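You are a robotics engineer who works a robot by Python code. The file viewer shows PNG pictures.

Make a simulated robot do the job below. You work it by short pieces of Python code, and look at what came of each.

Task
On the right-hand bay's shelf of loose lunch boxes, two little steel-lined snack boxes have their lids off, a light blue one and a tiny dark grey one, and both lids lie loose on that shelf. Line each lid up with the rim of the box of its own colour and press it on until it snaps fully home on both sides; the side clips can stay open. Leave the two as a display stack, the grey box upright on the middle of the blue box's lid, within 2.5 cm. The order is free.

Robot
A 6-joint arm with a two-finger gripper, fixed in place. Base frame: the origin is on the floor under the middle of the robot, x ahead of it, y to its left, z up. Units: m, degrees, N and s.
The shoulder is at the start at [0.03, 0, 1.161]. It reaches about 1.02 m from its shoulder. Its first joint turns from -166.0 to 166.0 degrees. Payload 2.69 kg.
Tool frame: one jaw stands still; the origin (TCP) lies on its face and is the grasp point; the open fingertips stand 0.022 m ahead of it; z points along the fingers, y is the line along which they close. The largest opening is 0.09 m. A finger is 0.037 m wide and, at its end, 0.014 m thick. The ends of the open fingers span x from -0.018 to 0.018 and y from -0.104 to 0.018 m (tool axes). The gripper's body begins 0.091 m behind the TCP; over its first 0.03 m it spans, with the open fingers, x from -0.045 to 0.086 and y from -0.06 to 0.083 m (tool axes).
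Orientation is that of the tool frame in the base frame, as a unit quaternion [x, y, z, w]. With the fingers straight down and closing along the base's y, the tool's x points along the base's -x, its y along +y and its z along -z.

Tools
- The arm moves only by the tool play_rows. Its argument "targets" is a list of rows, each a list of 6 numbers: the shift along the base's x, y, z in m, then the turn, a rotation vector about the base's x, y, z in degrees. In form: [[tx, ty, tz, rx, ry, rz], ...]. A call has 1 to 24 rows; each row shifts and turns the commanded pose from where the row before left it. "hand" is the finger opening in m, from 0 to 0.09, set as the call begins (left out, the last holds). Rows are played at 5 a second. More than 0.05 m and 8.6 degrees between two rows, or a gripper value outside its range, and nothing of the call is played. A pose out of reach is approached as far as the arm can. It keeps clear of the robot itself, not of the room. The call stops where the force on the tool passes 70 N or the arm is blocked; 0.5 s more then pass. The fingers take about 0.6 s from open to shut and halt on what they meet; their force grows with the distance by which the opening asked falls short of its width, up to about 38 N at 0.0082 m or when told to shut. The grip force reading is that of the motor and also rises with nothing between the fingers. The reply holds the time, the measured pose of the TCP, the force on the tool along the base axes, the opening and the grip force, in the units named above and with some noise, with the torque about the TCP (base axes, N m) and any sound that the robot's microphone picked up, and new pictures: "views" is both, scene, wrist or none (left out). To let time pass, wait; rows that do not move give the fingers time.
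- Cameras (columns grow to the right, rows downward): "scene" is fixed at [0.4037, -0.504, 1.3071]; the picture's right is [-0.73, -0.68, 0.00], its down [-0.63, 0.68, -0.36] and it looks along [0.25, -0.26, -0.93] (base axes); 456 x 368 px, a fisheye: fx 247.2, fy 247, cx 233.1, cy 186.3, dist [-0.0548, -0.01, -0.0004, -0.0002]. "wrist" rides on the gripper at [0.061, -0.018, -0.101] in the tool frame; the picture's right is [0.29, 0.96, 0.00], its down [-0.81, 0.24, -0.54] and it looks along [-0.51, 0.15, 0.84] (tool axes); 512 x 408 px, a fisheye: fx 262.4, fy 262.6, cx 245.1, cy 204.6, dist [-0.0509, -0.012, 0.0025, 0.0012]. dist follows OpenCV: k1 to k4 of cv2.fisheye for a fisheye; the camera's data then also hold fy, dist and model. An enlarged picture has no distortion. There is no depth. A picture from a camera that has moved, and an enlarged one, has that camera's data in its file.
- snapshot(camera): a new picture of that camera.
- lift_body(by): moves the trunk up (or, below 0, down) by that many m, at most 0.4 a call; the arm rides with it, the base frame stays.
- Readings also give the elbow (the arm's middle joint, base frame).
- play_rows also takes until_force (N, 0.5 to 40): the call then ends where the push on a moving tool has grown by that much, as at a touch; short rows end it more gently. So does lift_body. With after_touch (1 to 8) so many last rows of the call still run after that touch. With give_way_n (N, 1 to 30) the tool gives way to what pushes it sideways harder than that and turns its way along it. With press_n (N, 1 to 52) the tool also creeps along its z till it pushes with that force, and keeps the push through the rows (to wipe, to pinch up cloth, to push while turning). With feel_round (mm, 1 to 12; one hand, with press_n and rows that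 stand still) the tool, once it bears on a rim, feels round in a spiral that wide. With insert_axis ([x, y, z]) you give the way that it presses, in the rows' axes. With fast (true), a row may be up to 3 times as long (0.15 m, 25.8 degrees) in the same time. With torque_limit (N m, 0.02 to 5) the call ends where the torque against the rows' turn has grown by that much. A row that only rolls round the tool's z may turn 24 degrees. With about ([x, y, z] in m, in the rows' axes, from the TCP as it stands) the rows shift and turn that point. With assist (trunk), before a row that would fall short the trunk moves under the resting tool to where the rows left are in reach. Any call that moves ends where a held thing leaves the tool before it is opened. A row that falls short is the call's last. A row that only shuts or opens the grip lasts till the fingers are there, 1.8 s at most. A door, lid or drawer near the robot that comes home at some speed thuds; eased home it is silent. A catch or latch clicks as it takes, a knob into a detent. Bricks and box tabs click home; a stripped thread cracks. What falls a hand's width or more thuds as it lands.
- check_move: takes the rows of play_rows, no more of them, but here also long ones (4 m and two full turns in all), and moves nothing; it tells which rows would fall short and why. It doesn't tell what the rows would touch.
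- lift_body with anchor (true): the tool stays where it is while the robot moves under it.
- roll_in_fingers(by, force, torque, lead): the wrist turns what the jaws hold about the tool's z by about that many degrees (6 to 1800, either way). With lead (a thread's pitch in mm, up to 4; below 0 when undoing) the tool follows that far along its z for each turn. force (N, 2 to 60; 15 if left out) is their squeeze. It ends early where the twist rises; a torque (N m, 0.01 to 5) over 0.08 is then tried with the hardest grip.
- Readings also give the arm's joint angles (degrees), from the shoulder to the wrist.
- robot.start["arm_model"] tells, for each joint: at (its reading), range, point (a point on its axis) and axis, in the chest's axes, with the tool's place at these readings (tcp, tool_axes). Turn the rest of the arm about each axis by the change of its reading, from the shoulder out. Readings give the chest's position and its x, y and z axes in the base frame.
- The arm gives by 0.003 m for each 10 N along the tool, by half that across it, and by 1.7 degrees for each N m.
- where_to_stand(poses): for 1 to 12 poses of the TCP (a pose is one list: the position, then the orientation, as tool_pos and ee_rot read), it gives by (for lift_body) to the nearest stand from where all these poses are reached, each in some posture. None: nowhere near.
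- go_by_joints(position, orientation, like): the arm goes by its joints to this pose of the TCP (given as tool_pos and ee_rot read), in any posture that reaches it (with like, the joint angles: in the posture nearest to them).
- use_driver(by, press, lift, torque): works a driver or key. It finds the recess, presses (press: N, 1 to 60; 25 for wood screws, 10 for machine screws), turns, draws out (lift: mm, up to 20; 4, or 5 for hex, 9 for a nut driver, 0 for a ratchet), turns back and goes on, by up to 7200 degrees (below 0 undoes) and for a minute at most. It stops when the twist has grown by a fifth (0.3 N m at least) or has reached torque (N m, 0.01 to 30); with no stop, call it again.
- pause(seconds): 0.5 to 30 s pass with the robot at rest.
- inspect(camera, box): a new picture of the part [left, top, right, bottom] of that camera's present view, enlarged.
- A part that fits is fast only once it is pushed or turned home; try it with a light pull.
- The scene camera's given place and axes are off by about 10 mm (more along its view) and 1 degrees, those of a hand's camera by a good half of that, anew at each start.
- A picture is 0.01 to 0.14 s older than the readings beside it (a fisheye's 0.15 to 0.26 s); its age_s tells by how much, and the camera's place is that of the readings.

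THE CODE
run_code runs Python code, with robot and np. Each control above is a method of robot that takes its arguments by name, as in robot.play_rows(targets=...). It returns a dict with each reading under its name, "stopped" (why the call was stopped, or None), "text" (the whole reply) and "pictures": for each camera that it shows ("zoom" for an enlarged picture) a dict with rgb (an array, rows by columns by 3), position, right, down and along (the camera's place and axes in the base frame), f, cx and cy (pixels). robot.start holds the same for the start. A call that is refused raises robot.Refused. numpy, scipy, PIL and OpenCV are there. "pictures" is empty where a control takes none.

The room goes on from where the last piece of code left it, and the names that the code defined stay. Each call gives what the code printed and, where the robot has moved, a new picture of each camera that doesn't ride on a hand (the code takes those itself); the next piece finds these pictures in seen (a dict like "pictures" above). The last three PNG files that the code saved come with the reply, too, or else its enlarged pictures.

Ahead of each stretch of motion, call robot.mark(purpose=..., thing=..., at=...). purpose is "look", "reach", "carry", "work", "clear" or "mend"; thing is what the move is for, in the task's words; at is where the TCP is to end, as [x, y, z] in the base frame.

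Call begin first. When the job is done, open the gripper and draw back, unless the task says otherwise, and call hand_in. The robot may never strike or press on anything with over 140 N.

Request:
begin()

```text
The code runs in /workdir/runs/start0.
clock: 0.0
tool_pos: [0.2133, -0.518, 1.0345]
ee_rot: [0.0, 1.0, 0.001, -0.001]
contact_force: [-0.2, -0.8, 0.2]
wrist_torque: [0.01, -0.03, -0.01]
width: 0.0898
gripper_force: 0.0
joint angles: [70.5, 30.3, 0.0, 100.8, 0.0, 48.9, -70.4]
elbow: [0.1095, -0.2261, 1.4902]
trunk travel left (down, up): [-0.229, 0.311]
chest position: [0.0009, -0.0027, 1.1601]
chest axes: [[1.0, -0.0002, -0.0013], [0.0002, 1.0, 0.0026], [0.0013, -0.0026, 1.0]]
at 0 s; pictures: scene
```

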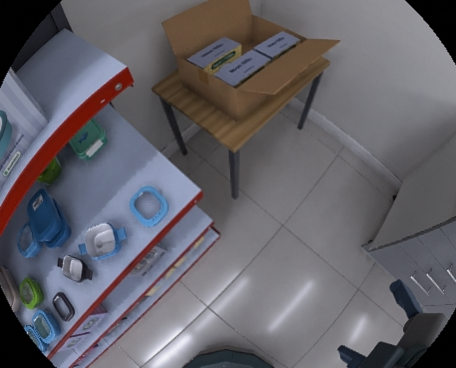

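```python
from PIL import Image
import cv2
print(robot.start.keys())
for k,v in robot.start.items():
    if k not in('pictures',): print(k, v)
p=robot.start['pictures']['scene']
print({k:v for k,v in p.items() if k!='rgb'})
Image.fromarray(p['rgb']).resize((456*3,368*3),Image.LANCZOS).save('s.png')
r=robot.inspect(camera='scene',box=[0,160,200,360])
z=r['pictures']['zoom']
print({k:(v if k!='rgb' else v.shape) for k,v in z.items()})
Image.fromarray(z['rgb']).save('z.png')
r=robot.snapshot(camera='wrist')
w=r['pictures']['wrist']
print({k:(v if k!='rgb' else v.shape) for k,v in w.items()})
Image.fromarray(w['rgb']).resize((1024,816),Image.LANCZOS).save('w.png')
```

```text
dict_keys(['stopped', 'text', 'clock', 'tool_pos', 'ee_rot', 'contact_force', 'wrist_torque', 'width', 'gripper_force', 'joint angles', 'elbow', 'trunk travel left (down, up)', 'chest position', 'chest axes', 'pictures', 'arm_model'])
stopped None
text clock: 0.0
tool_pos: [0.2133, -0.518, 1.0345]
ee_rot: [0.0, 1.0, 0.001, -0.001]
contact_force: [-0.2, -0.8, 0.2]
wrist_torque: [0.01, -0.03, -0.01]
width: 0.0898
gripper_force: 0.0
joint angles: [70.5, 30.3, 0.0, 100.8, 0.0, 48.9, -70.4]
elbow: [0.1095, -0.2261, 1.4902]
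trunk travel left (down, up): [-0.229, 0.311]
chest position: [0.0009, -0.0027, 1.1601]
chest axes: [[1.0, -0.0002, -0.0013], [0.0002, 1.0, 0.0026], [0.0013, -0.0026, 1.0]]
clock 0.0
tool_pos [0.2133, -0.518, 1.0345]
ee_rot [0.0, 1.0, 0.001, -0.001]
contact_force [-0.2, -0.8, 0.2]
wrist_torque [0.01, -0.03, -0.01]
width 0.0898
gripper_force 0.0
joint angles [70.5, 30.3, 0.0, 100.8, 0.0, 48.9, -70.4]
elbow [0.1095, -0.2261, 1.4902]
trunk travel left (down, up) [-0.229, 0.311]
chest position [0.0009, -0.0027, 1.1601]
chest axes [[1.0, -0.0002, -0.0013], [0.0002, 1.0, 0.0026], [0.0013, -0.0026, 1.0]]
arm_model {'at': [70.46, 30.26, 0.0, 100.76, -0.03, 48.88, -70.43], 'range': [[-164.0, 164.0], [-84.0, 118.0], [0.0, 0.0], [2.0, 147.0], [-164.0, 164.0], [-115.0, 115.0], [-172.0, 172.0]], 'point': [[0.0287, 0.0026, -0.1724], [0.0285, 0.0031, 0.0007], [0.0488, -0.0545, 0.106], [0.1078, -0.2209, 0.3318], [0.1468, -0.3307, 0.2833], [0.2113, -0.5121, 0.1168], [0.2114, -0.5124, 0.0468]], 'axis': [[0.0013, -0.0026, -1.0], [0.9424, 0.3345, 0.0004], [0.0, 0.0, 0.0], [0.9424, 0.3345, 0.0004], [0.2532, -0.7127, -0.6542], [0.9423, 0.3348, 0.0], [0.0015, -0.0043, -1.0]], 'slides': [False, False, False, False, False, False, False], 'tcp': [0.2117, -0.5131, -0.1212], 'tool_axes': [[-1.0, 0.0002, -0.0015], [0.0002, 1.0, -0.0043], [0.0015, -0.0043, -1.0]]}
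{'position': array([ 0.4037, -0.504 ,  1.3071]), 'right': array([-0.7323, -0.681 ,  0.    ]), 'down': array([-0.6349,  0.6828, -0.3616]), 'along': array([ 0.2462, -0.2648, -0.9323]), 'f': 247.2, 'cx': 233.1, 'cy': 186.3, 'fy': 247.0, 'dist': array([-0.0548, -0.01  , -0.0004, -0.0002]), 'model': 'fisheye', 'age_s': 0.172}
{'position': array([ 0.4037, -0.504 ,  1.3071]), 'right': array([-0.7323, -0.681 ,  0.    ]), 'down': array([-0.6349,  0.6828, -0.3616]), 'along': array([ 0.2462, -0.2648, -0.9323]), 'f': 196.0, 'cx': 420.1, 'cy': 35.5, 'age_s': 0.172, 'rgb': (456, 456, 3)}
{'position': array([ 0.1544, -0.5378,  1.1356]), 'right': array([-0.2879,  0.9576,  0.0014]), 'down': array([0.8089, 0.2424, 0.5357]), 'along': array([ 0.5128,  0.1554, -0.8444]), 'f': 262.4, 'cx': 245.1, 'cy': 204.6, 'fy': 262.6, 'dist': array([-0.0509, -0.012 ,  0.0025,  0.0012]), 'model': 'fisheye', 'age_s': 0.221, 'rgb': (408, 512, 3)}
at 0 s; pictures: s.png, z.png, w.png
```

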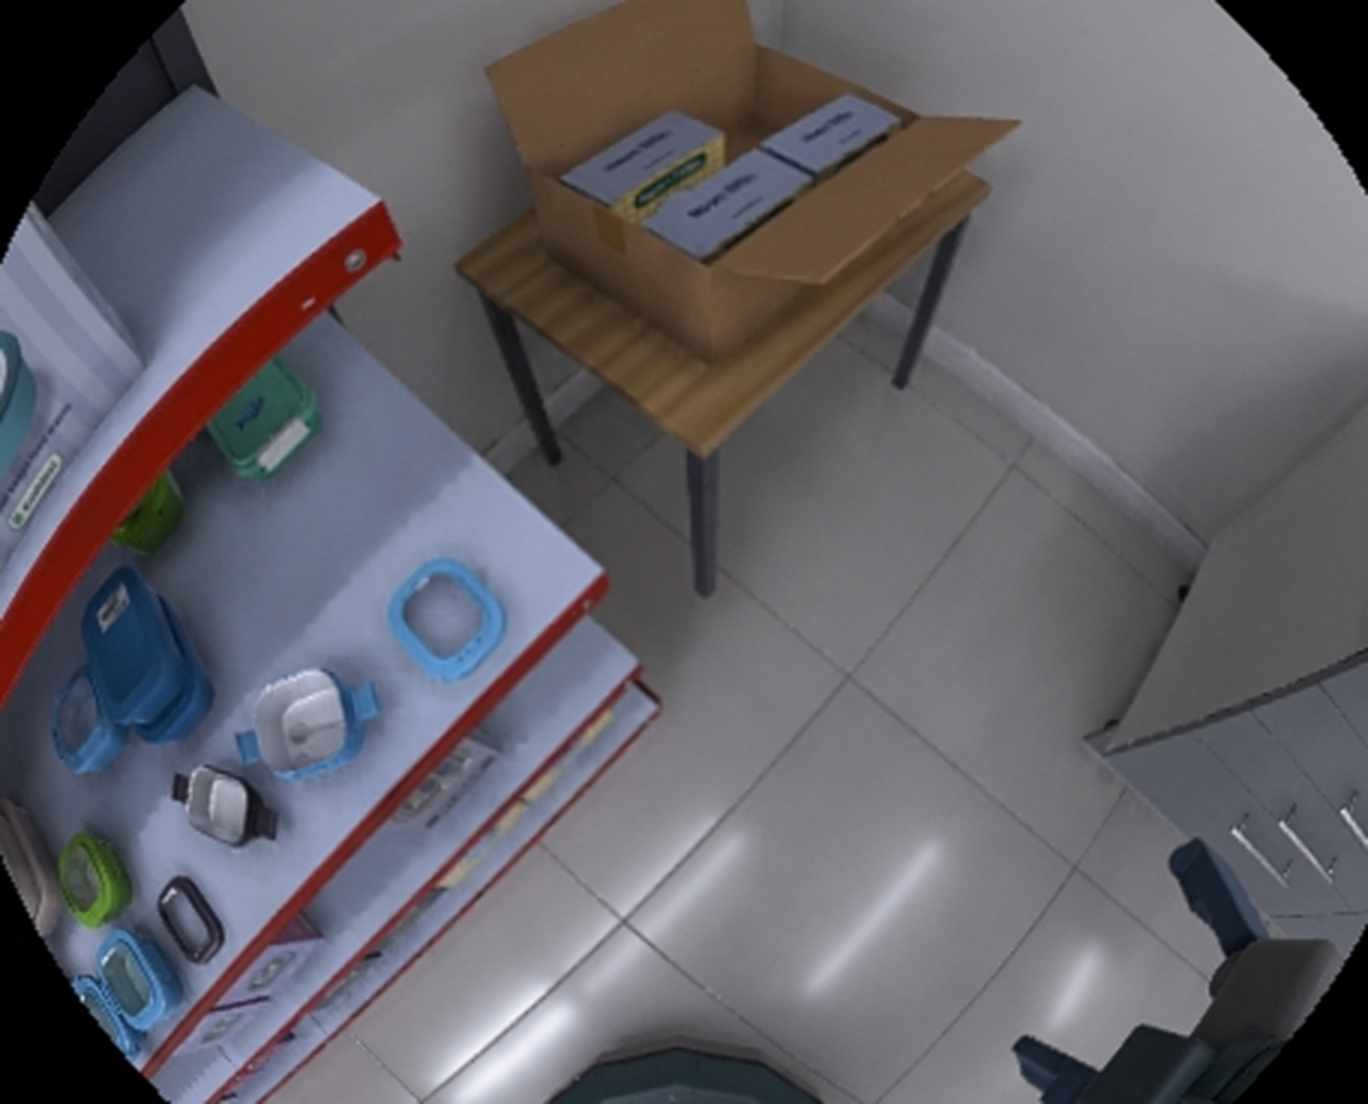

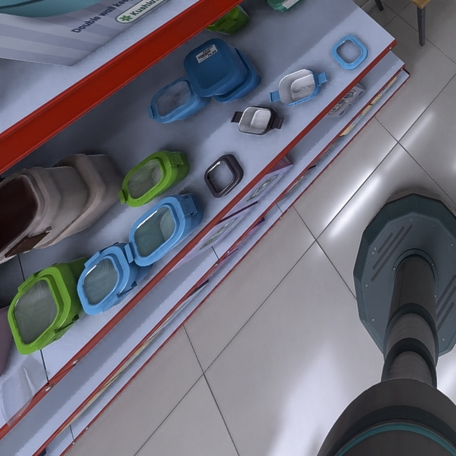

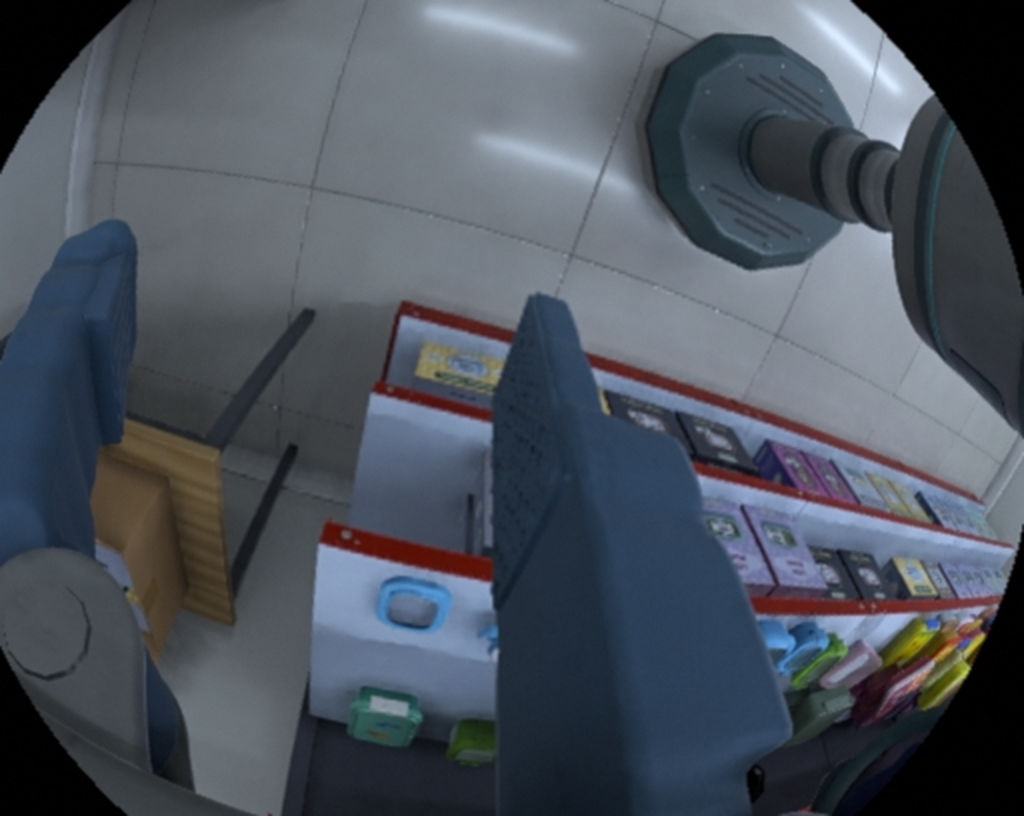

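```python
def ray(p,u,v):
    if 'dist' in p and p.get('model')=='fisheye':
        K=np.array([[p['f'],0,p['cx']],[0,p['fy'],p['cy']],[0,0,1]])
        xd=(u-p['cx'])/p['f']; yd=(v-p['cy'])/p['fy']
        td=np.hypot(xd,yd); t=td; k=p['dist']
        for i in range(30):
            t=td/(1+k[0]*t**2+k[1]*t**4+k[2]*t**6+k[3]*t**8)
        d=np.array([np.sin(t)*xd/max(td,1e-9),np.sin(t)*yd/max(td,1e-9),np.cos(t)])
    else:
        d=np.array([(u-p['cx'])/p['f'],(v-p['cy'])/p.get('fy',p['f']),1.])
    d=d[0]*np.array(p['right'])+d[1]*np.array(p['down'])+d[2]*np.array(p['along'])
    return d/np.linalg.norm(d)
def proj(p,P):
    P=np.atleast_2d(P)-np.array(p['position'])
    x=P@np.array(p['right']);y=P@np.array(p['down']);z=P@np.array(p['along'])
    if 'dist' in p and p.get('model')=='fisheye':
        r=np.hypot(x,y);t=np.arctan2(r,z);k=p['dist']
        td=t*(1+k[0]*t**2+k[1]*t**4+k[2]*t**6+k[3]*t**8)
        return np.c_[p['cx']+p['f']*td*x/r,p['cy']+p['fy']*td*y/r]
    return np.c_[p['cx']+p['f']*x/z,p['cy']+p.get('fy',p['f'])*y/z]
def onz(p,u,v,z):
    d=ray(p,u,v);o=np.array(p['position']);return o+d*(z-o[2])/d[2]
def tri(obs):
    A=np.zeros((3,3));b=np.zeros(3)
    for p,u,v in obs:
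        d=ray(p,u,v);M=np.eye(3)-np.outer(d,d);A+=M;b+=M@np.array(p['position'])
    X=np.linalg.solve(A,b)
    return X,[np.linalg.norm(np.cross(X-np.array(p['position']),ray(p,u,v))) for p,u,v in obs]
def zoom(cam,box,name=None,s=2):
    z=robot.inspect(camera=cam,box=box)['pictures']['zoom']
    if name: sv(z,name,s)
    return z
def sv(z,name,s=2):
    im=Image.fromarray(z['rgb']); im.resize((im.width*s,im.height*s),Image.BICUBIC).save(name)
S0=p;W0=w
zbl=zoom('scene',[120,176,180,236],'a.png')
zbb=zoom('scene',[72,210,132,270],'b.png')
zg=zoom('scene',[35,245,115,325],'c.png')
for z in (zbl,zbb,zg): print({k:(v if k!='rgb' else v.shape) for k,v in z.items()})
```

```text
{'position': array([ 0.4037, -0.504 ,  1.3071]), 'right': array([-0.7323, -0.681 ,  0.    ]), 'down': array([-0.6349,  0.6828, -0.3616]), 'along': array([ 0.2462, -0.2648, -0.9323]), 'f': 1573.3, 'cx': 800.2, 'cy': 87.7, 'age_s': 0.172, 'rgb': (456, 456, 3)}
{'position': array([ 0.4037, -0.504 ,  1.3071]), 'right': array([-0.7323, -0.681 ,  0.    ]), 'down': array([-0.6349,  0.6828, -0.3616]), 'along': array([ 0.2462, -0.2648, -0.9323]), 'f': 1124.7, 'cx': 950.7, 'cy': -77.5, 'age_s': 0.172, 'rgb': (456, 456, 3)}
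{'position': array([ 0.4037, -0.504 ,  1.3071]), 'right': array([-0.7323, -0.681 ,  0.    ]), 'down': array([-0.6349,  0.6828, -0.3616]), 'along': array([ 0.2462, -0.2648, -0.9323]), 'f': 499.4, 'cx': 725.5, 'cy': -93.5, 'age_s': 0.172, 'rgb': (456, 456, 3)}
at 0 s; pictures: a.png, b.png, c.png
```

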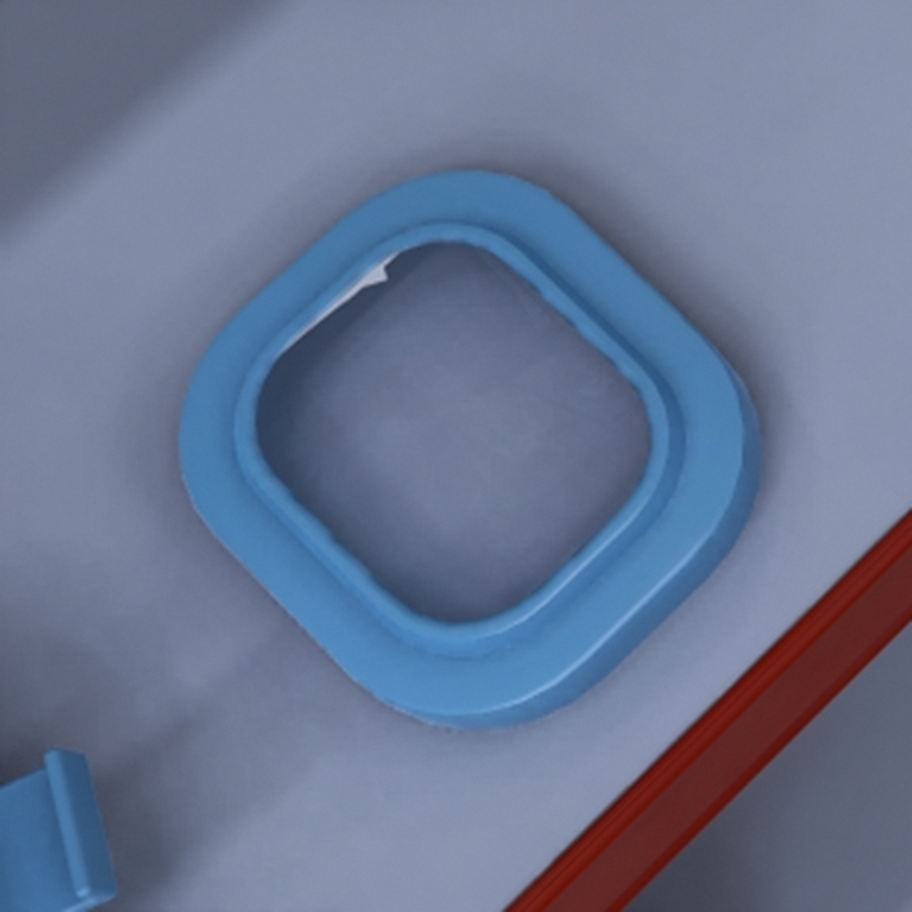

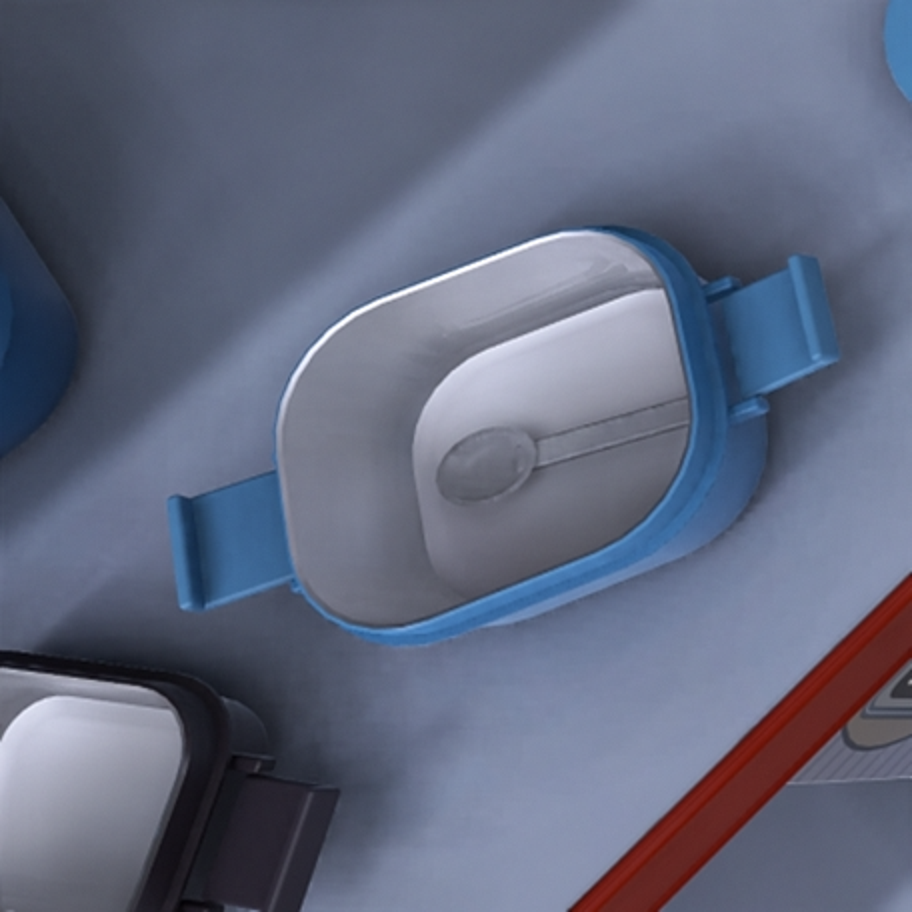

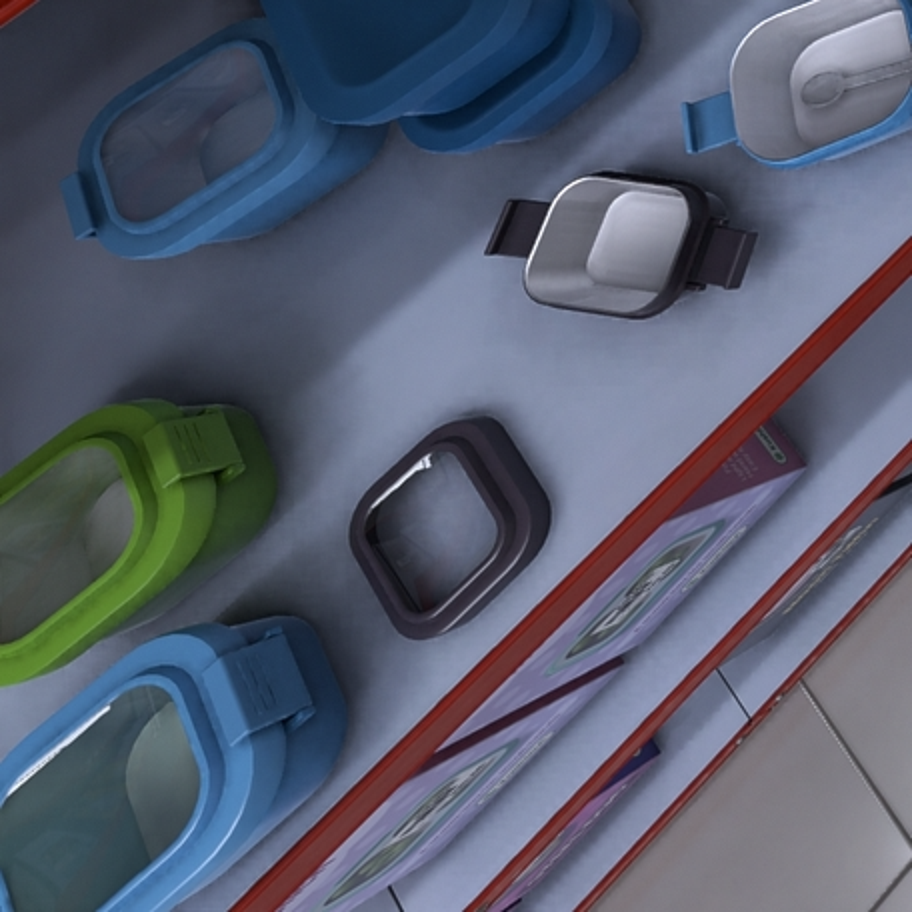

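```python
wz=zoom('wrist',[150,245,240,335],'a.png')
sz=zoom('scene',[120,160,210,250],'b.png')
print({k:(v if k!='rgb' else v.shape) for k,v in wz.items()})
sz2=zoom('scene',[60,20,150,110],'c.png')
```

```text
{'position': array([ 0.1544, -0.5378,  1.1356]), 'right': array([-0.2879,  0.9576,  0.0014]), 'down': array([0.8089, 0.2424, 0.5357]), 'along': array([ 0.5128,  0.1554, -0.8444]), 'f': 1186.4, 'cx': 521.6, 'cy': -184.7, 'age_s': 0.221, 'rgb': (512, 512, 3)}
at 0 s; pictures: a.png, b.png, c.png
```

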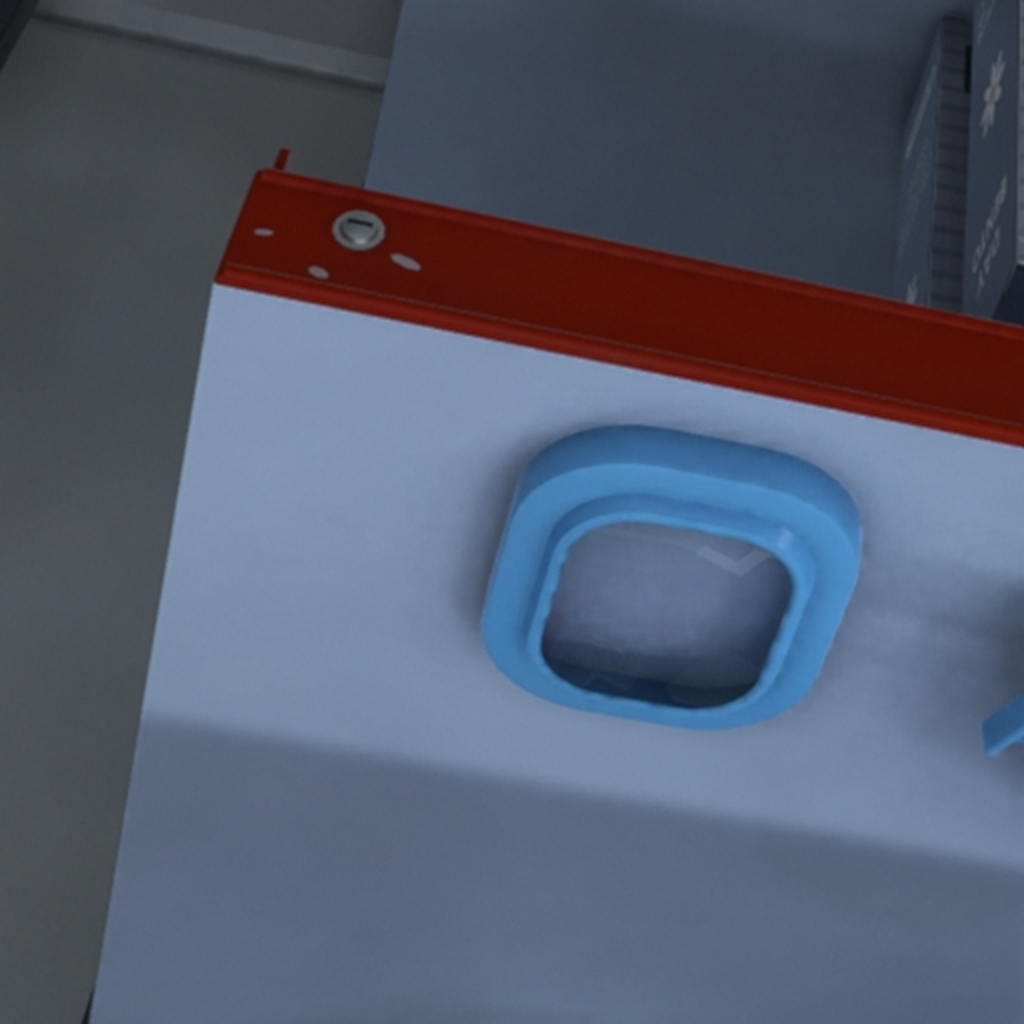

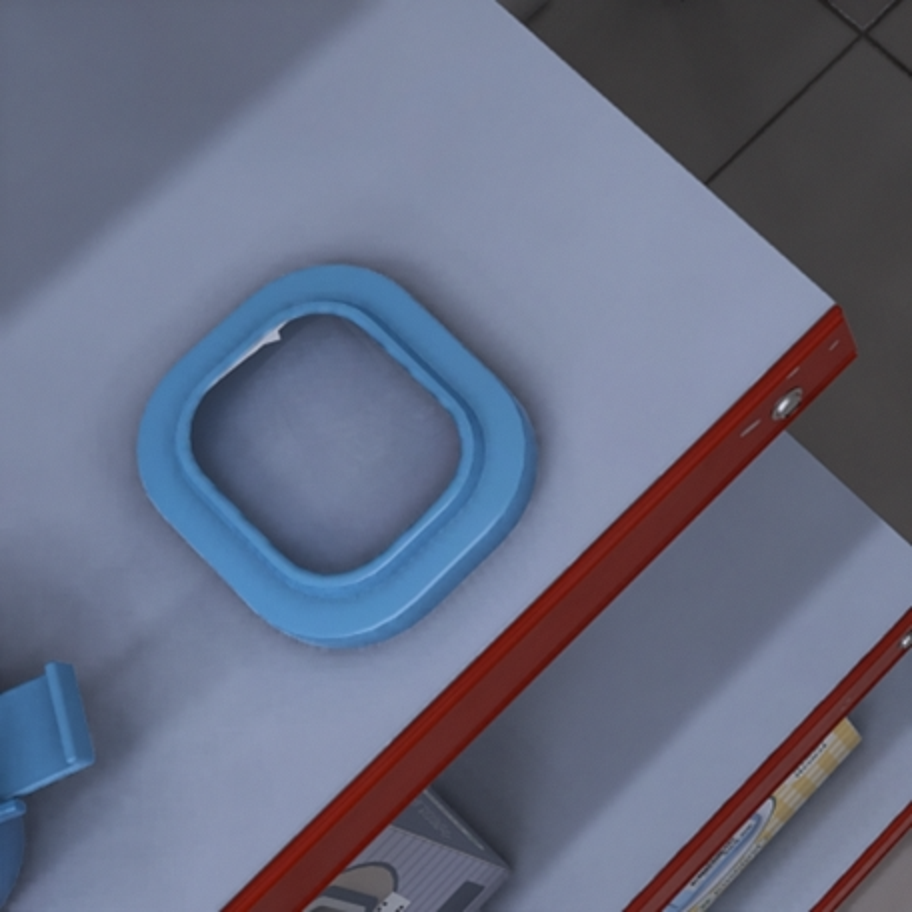

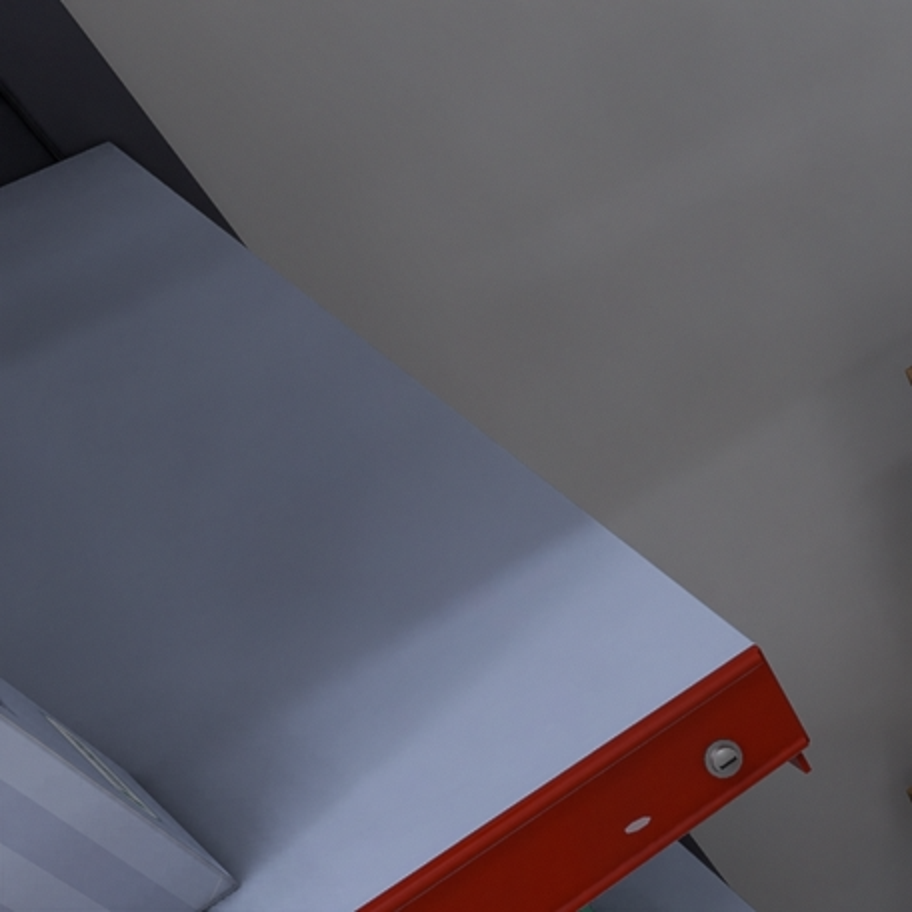

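```python
print('corner',tri([(wz,216/2,283/2),(sz,836/2,304/2)]))
print('screw',tri([(wz,358/2,229/2),(sz,788/2,404/2)]))
print('lid c',tri([(wz,668/2,615/2),(sz,326/2,444/2)]))
Zs=tri([(wz,216/2,283/2),(sz,836/2,304/2)])[0][2]
print('edge',onz(sz,220/2,911/2,Zs),onz(wz,1023/2,447/2,Zs),onz(zg,230/2,911/2,Zs))
print('side',onz(sz,497/2,0,Zs),onz(wz,90/2,1023/2,Zs))
for n,pp,u,v,h in [('bl',zbl,455,432,.015),('bb',zbb,483,428,.045),('gb',zg,607,243,.035),('gl',zg,430,528,.015)]:
    print(n,onz(pp,u/2,v/2,Zs+h))
# upper shelf corner: ray
for zz in np.arange(1.0,1.25,.025): print(zz,onz(sz2,755/2,645/2,zz),onz(sz2,108/2,142/2,zz),onz(sz2,808/2,742/2,zz))
```

```text
corner (array([ 0.59236193, -0.59756936,  0.77019258]), [np.float64(0.0011988249994782918), np.float64(0.0011988249994784803)])
screw (array([ 0.58793807, -0.57176648,  0.75123419]), [np.float64(0.001471584248870874), np.float64(0.0014715842488708139)])
lid c (array([ 0.65183545, -0.48130242,  0.7894573 ]), [np.float64(0.0016669439485007187), np.float64(0.0016669439485007475)])
edge [ 0.58972634 -0.39045774  0.77019258] [ 0.59369219 -0.41012002  0.77019258] [0.58274324 0.02826487 0.77019258]
side [ 0.7266802  -0.59770098  0.77019258] [ 0.91408544 -0.59774262  0.77019258]
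bl [ 0.65385347 -0.48295992  0.78519258]
bb [ 0.6642293  -0.34023287  0.81519258]
gb [ 0.6766502  -0.22507912  0.80519258]
gl [ 0.64042404 -0.10084494  0.78519258]
1.0 [ 0.82937659 -0.63706145  1.        ] [ 1.40146145 -0.62701784  1.        ] [ 0.7705608  -0.61916748  1.        ]
1.025 [ 0.79472366 -0.62622936  1.025     ] [ 1.32023698 -0.61700336  1.025     ] [ 0.74069587 -0.60979208  1.025     ]
1.0499999999999998 [ 0.76007073 -0.61539726  1.05      ] [ 1.2390125  -0.60698888  1.05      ] [ 0.71083094 -0.60041667  1.05      ]
1.0749999999999997 [ 0.7254178  -0.60456517  1.075     ] [ 1.15778803 -0.59697441  1.075     ] [ 0.68096601 -0.59104127  1.075     ]
1.0999999999999996 [ 0.69076487 -0.59373307  1.1       ] [ 1.07656355 -0.58695993  1.1       ] [ 0.65110108 -0.58166586  1.1       ]
1.1249999999999996 [ 0.65611194 -0.58290098  1.125     ] [ 0.99533908 -0.57694545  1.125     ] [ 0.62123615 -0.57229045  1.125     ]
1.1499999999999995 [ 0.62145901 -0.57206888  1.15      ] [ 0.9141146  -0.56693097  1.15      ] [ 0.59137122 -0.56291505  1.15      ]
1.1749999999999994 [ 0.58680608 -0.56123679  1.175     ] [ 0.83289013 -0.5569165   1.175     ] [ 0.56150629 -0.55353964  1.175     ]
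1.1999999999999993 [ 0.55215315 -0.55040469  1.2       ] [ 0.75166565 -0.54690202  1.2       ] [ 0.53164136 -0.54416424  1.2       ]
1.2249999999999992 [ 0.51750022 -0.5395726   1.225     ] [ 0.67044118 -0.53688754  1.225     ] [ 0.50177643 -0.53478883  1.225     ]
at 0 s; pictures: none, as the robot has not moved
```

```python
def rect(p,c,z,half=0.07,res=0.00015,name=None,grid=0.01):
    n=int(2*half/res)
    # image: up = +x, right = -y
    ii,jj=np.mgrid[0:n,0:n]
    X=c[0]+half-ii*res; Y=c[1]+half-jj*res
    uv=proj(p,np.c_[X.ravel(),Y.ravel(),np.full(n*n,z)]).astype(np.float32)
    im=cv2.remap(p['rgb'],uv[:,0].reshape(n,n),uv[:,1].reshape(n,n),cv2.INTER_CUBIC)
    if grid:
        ov=im.copy()
        for x in np.arange(np.ceil((c[0]-half)/grid)*grid,c[0]+half,grid):
            i=int(round((c[0]+half-x)/res)); cv2.line(ov,(0,i),(n,i),(255,255,0),1); cv2.putText(im,'%.2f'%x,(2,i-2),0,.4,(255,255,0));cv2.putText(ov,'%.2f'%x,(2,i-2),0,.4,(255,255,0))
        for y in np.arange(np.ceil((c[1]-half)/grid)*grid,c[1]+half,grid):
            j=int(round((c[1]+half-y)/res)); cv2.line(ov,(j,0),(j,n),(255,255,0),1); cv2.putText(im,'%.2f'%y,(j+2,12),0,.4,(255,255,0));cv2.putText(ov,'%.2f'%y,(j+2,12),0,.4,(255,255,0))
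        im=cv2.addWeighted(im,.75,ov,.25,0)
    if name: Image.fromarray(im).save(name)
    return im
zgb=zoom('scene',[52,246,98,292])
zgl=zoom('scene',[42,285,84,327])
rect(zbl,[.654,-.483],0.782,name='a.png')
rect(zbb,[.664,-.340],0.815,half=.085,res=.00018,name='b.png')
rect(zgl,[.640,-.101],0.782,name='c.png');
```

```text
at 0 s; pictures: a.png, b.png, c.png
```

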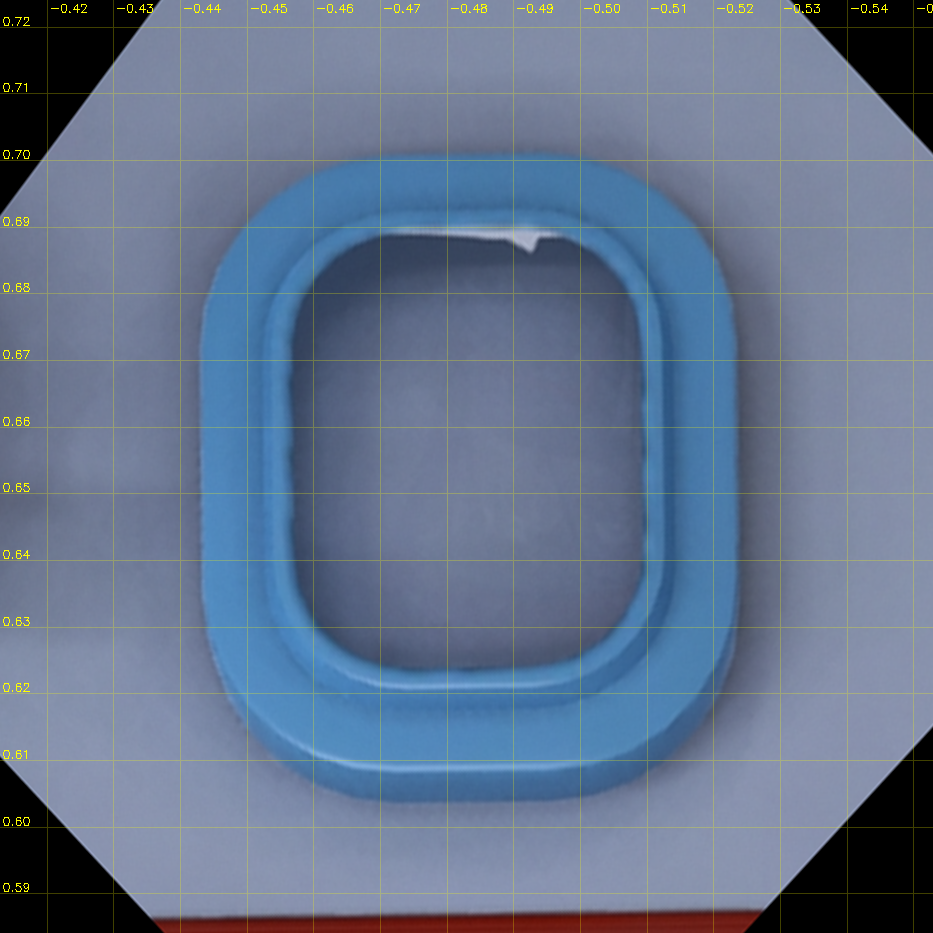

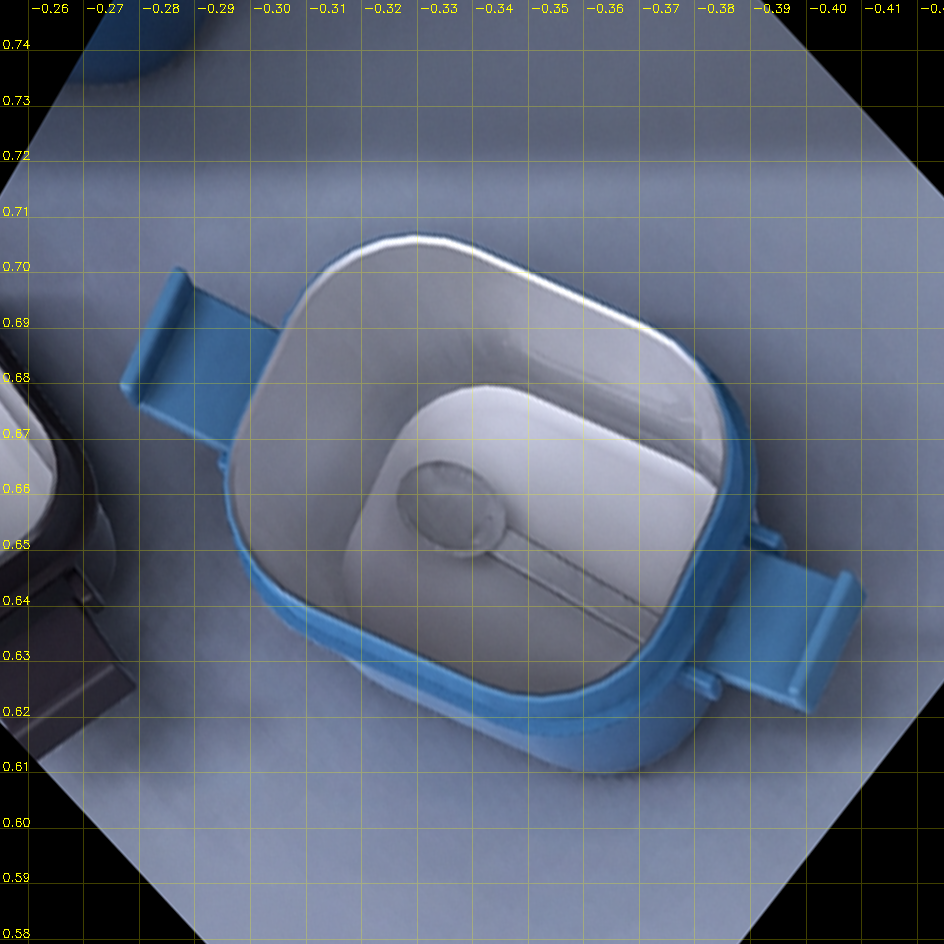

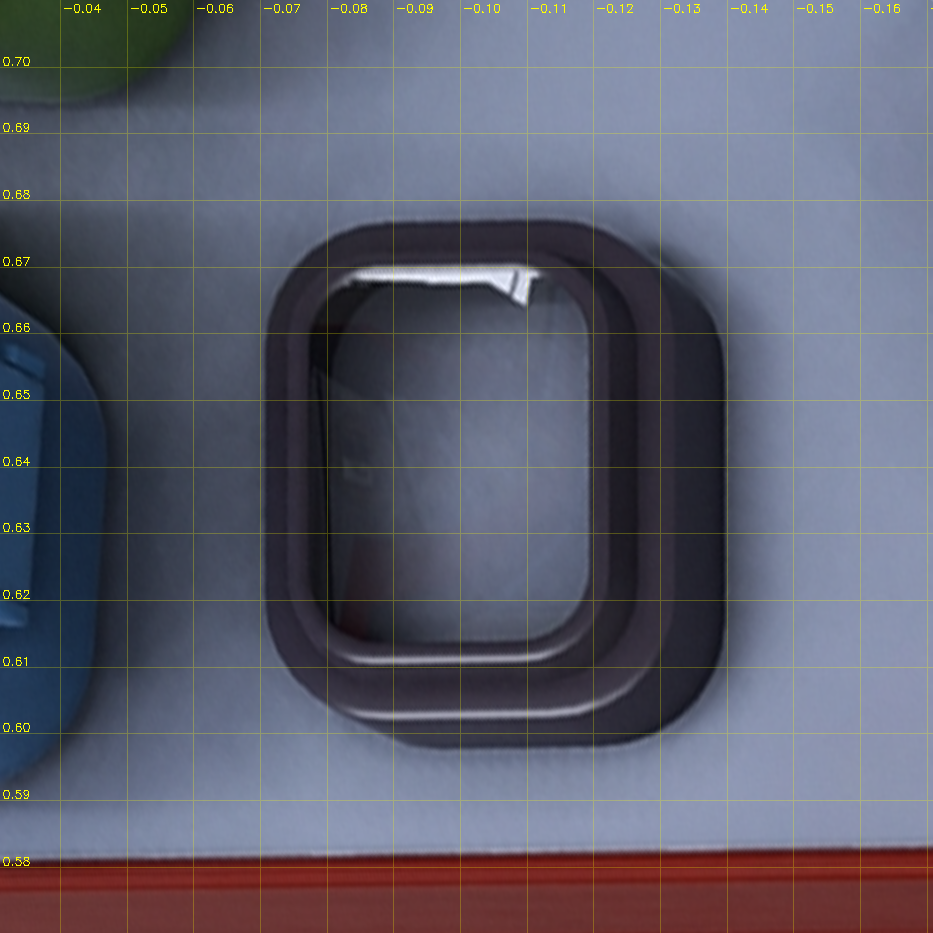

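```python
sv(zgb,'a.png');sv(zgl,'b.png')
zgr=zoom('scene',[330,260,440,368],'c.png')
```

```text
at 0 s; pictures: a.png, b.png, c.png
```

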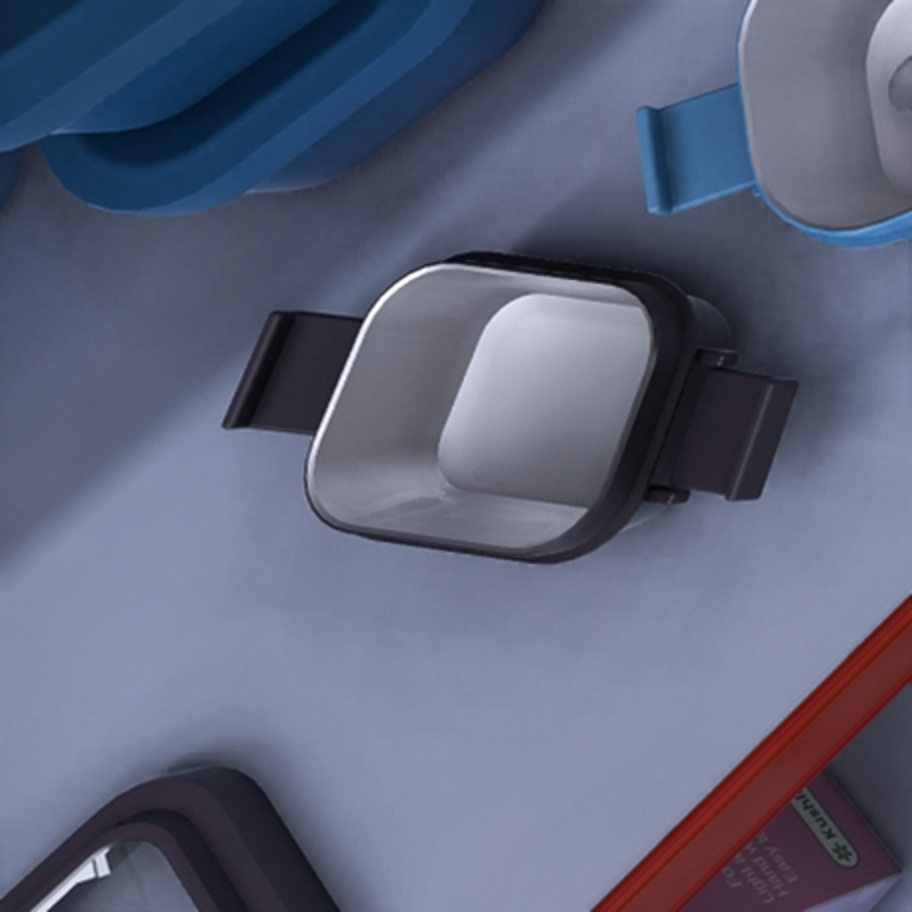

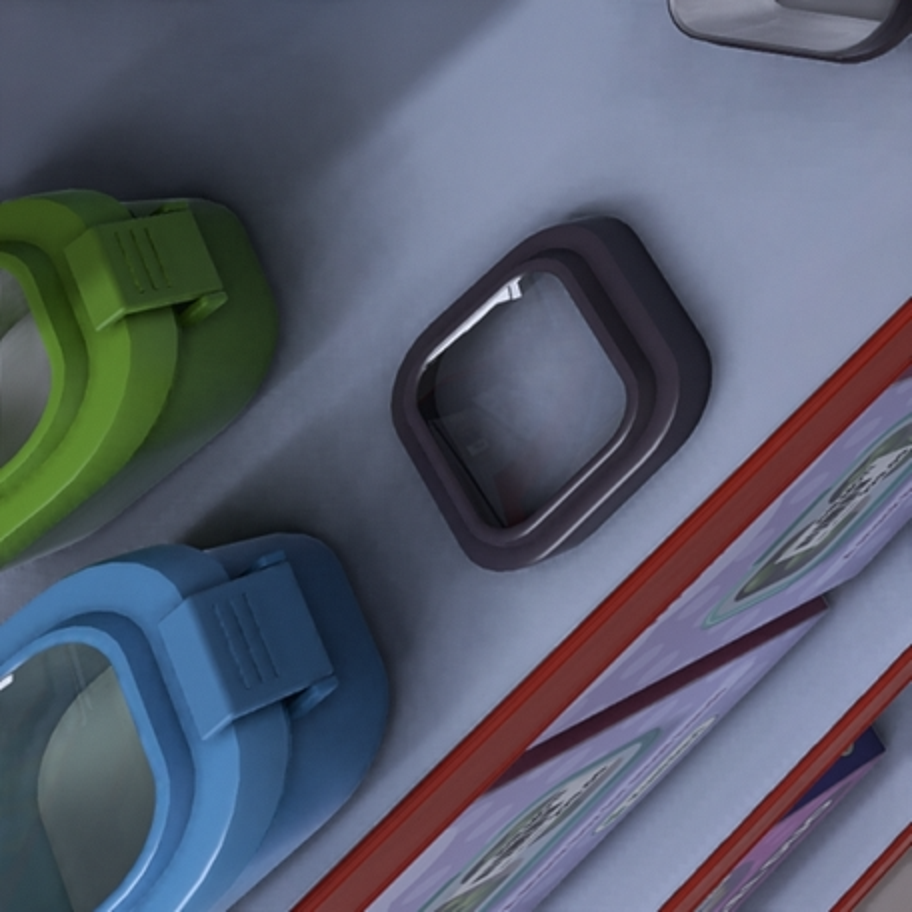

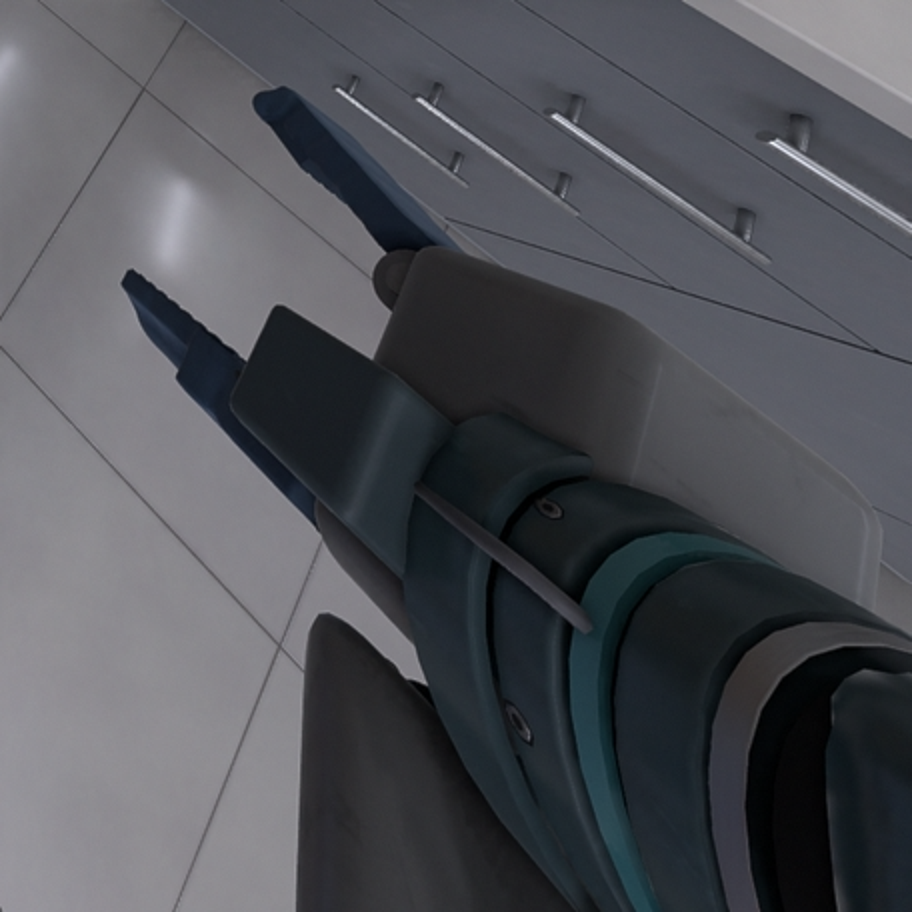

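```python
from scipy.spatial.transform import Rotation as Rot
P0=np.array(robot.start['tool_pos']);R0=Rot.from_quat(robot.start['ee_rot'])
def tt(X): return R0.inv().apply(X-P0)
for n,a,b in [('mov',(112/2,222/2),(268/2,92/2)),('fix',(545/2,295/2),(128/2,274/2))]:
    X,e=tri([(W0,*a),(zgr,*b)]);print(n,tt(X),e)
def ontoolx(p,u,v,x):
    o=tt(np.array(p['position']));d=R0.inv().apply(ray(p,u,v));return o+d*(x-o[0])/d[0]
for n,(u,v) in dict(mt=(112,222),mpad0=(137,262),mpad1=(120,440),mp2=(92,320),piv=(45,628),ft=(545,295),ft2=(530,297),ft3=(565,302),fp=(495,380),fp2=(497,605),fp3=(567,478)).items():
    print(n,[ontoolx(W0,u/2,v/2,x).round(4) for x in(-.018,0,.018)])
f1=zoom('wrist',[0,90,130,260],'a.png');f2=zoom('wrist',[200,130,380,310],'b.png')
rect(zgb,[.677,-.225],0.805,name='c.png');
```

```text
mov [ 0.00886244 -0.1286154   0.03583364] [np.float64(0.0037976309222465575), np.float64(0.0037976309222465267)]
fix [0.00725696 0.00489749 0.05652823] [np.float64(0.0087170412475507), np.float64(0.00871704124755049)]
mt [array([-0.018 , -0.1954,  0.1106]), array([ 0.    , -0.1544,  0.0612]), array([ 0.018 , -0.1133,  0.0118])]
mpad0 [array([-0.018 , -0.1441,  0.0681]), array([ 0.    , -0.115 ,  0.0286]), array([ 0.018 , -0.086 , -0.0109])]
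mpad1 [array([-0.018 , -0.0829, -0.0265]), array([ 0.    , -0.0681, -0.0439]), array([ 0.018 , -0.0533, -0.0613])]
mp2 [array([-0.018 , -0.1283,  0.0183]), array([-0.    , -0.1029, -0.0096]), array([ 0.018 , -0.0775, -0.0374])]
piv [array([-0.018 , -0.0732, -0.0766]), array([ 0.    , -0.0607, -0.0823]), array([ 0.018 , -0.0482, -0.088 ])]
ft [array([-0.018 ,  0.0316,  0.1433]), array([0.    , 0.0196, 0.0862]), array([0.018 , 0.0077, 0.0292])]
ft2 [array([-0.018 ,  0.023 ,  0.1333]), array([0.    , 0.0131, 0.0786]), array([0.018 , 0.0031, 0.0239])]
ft3 [array([-0.018 ,  0.042 ,  0.1419]), array([-0.    ,  0.0277,  0.0852]), array([0.018 , 0.0133, 0.0285])]
fp [array([-0.018 ,  0.005 ,  0.0432]), array([ 0.    , -0.0007,  0.0096]), array([ 0.018 , -0.0065, -0.0241])]
fp2 [array([-0.018 ,  0.0048, -0.0422]), array([ 0.    , -0.0009, -0.056 ]), array([ 0.018 , -0.0066, -0.0697])]
fp3 [array([-0.018 ,  0.0241,  0.0018]), array([ 0.    ,  0.0139, -0.0222]), array([ 0.018 ,  0.0037, -0.0462])]
at 0 s; pictures: a.png, b.png, c.png
```

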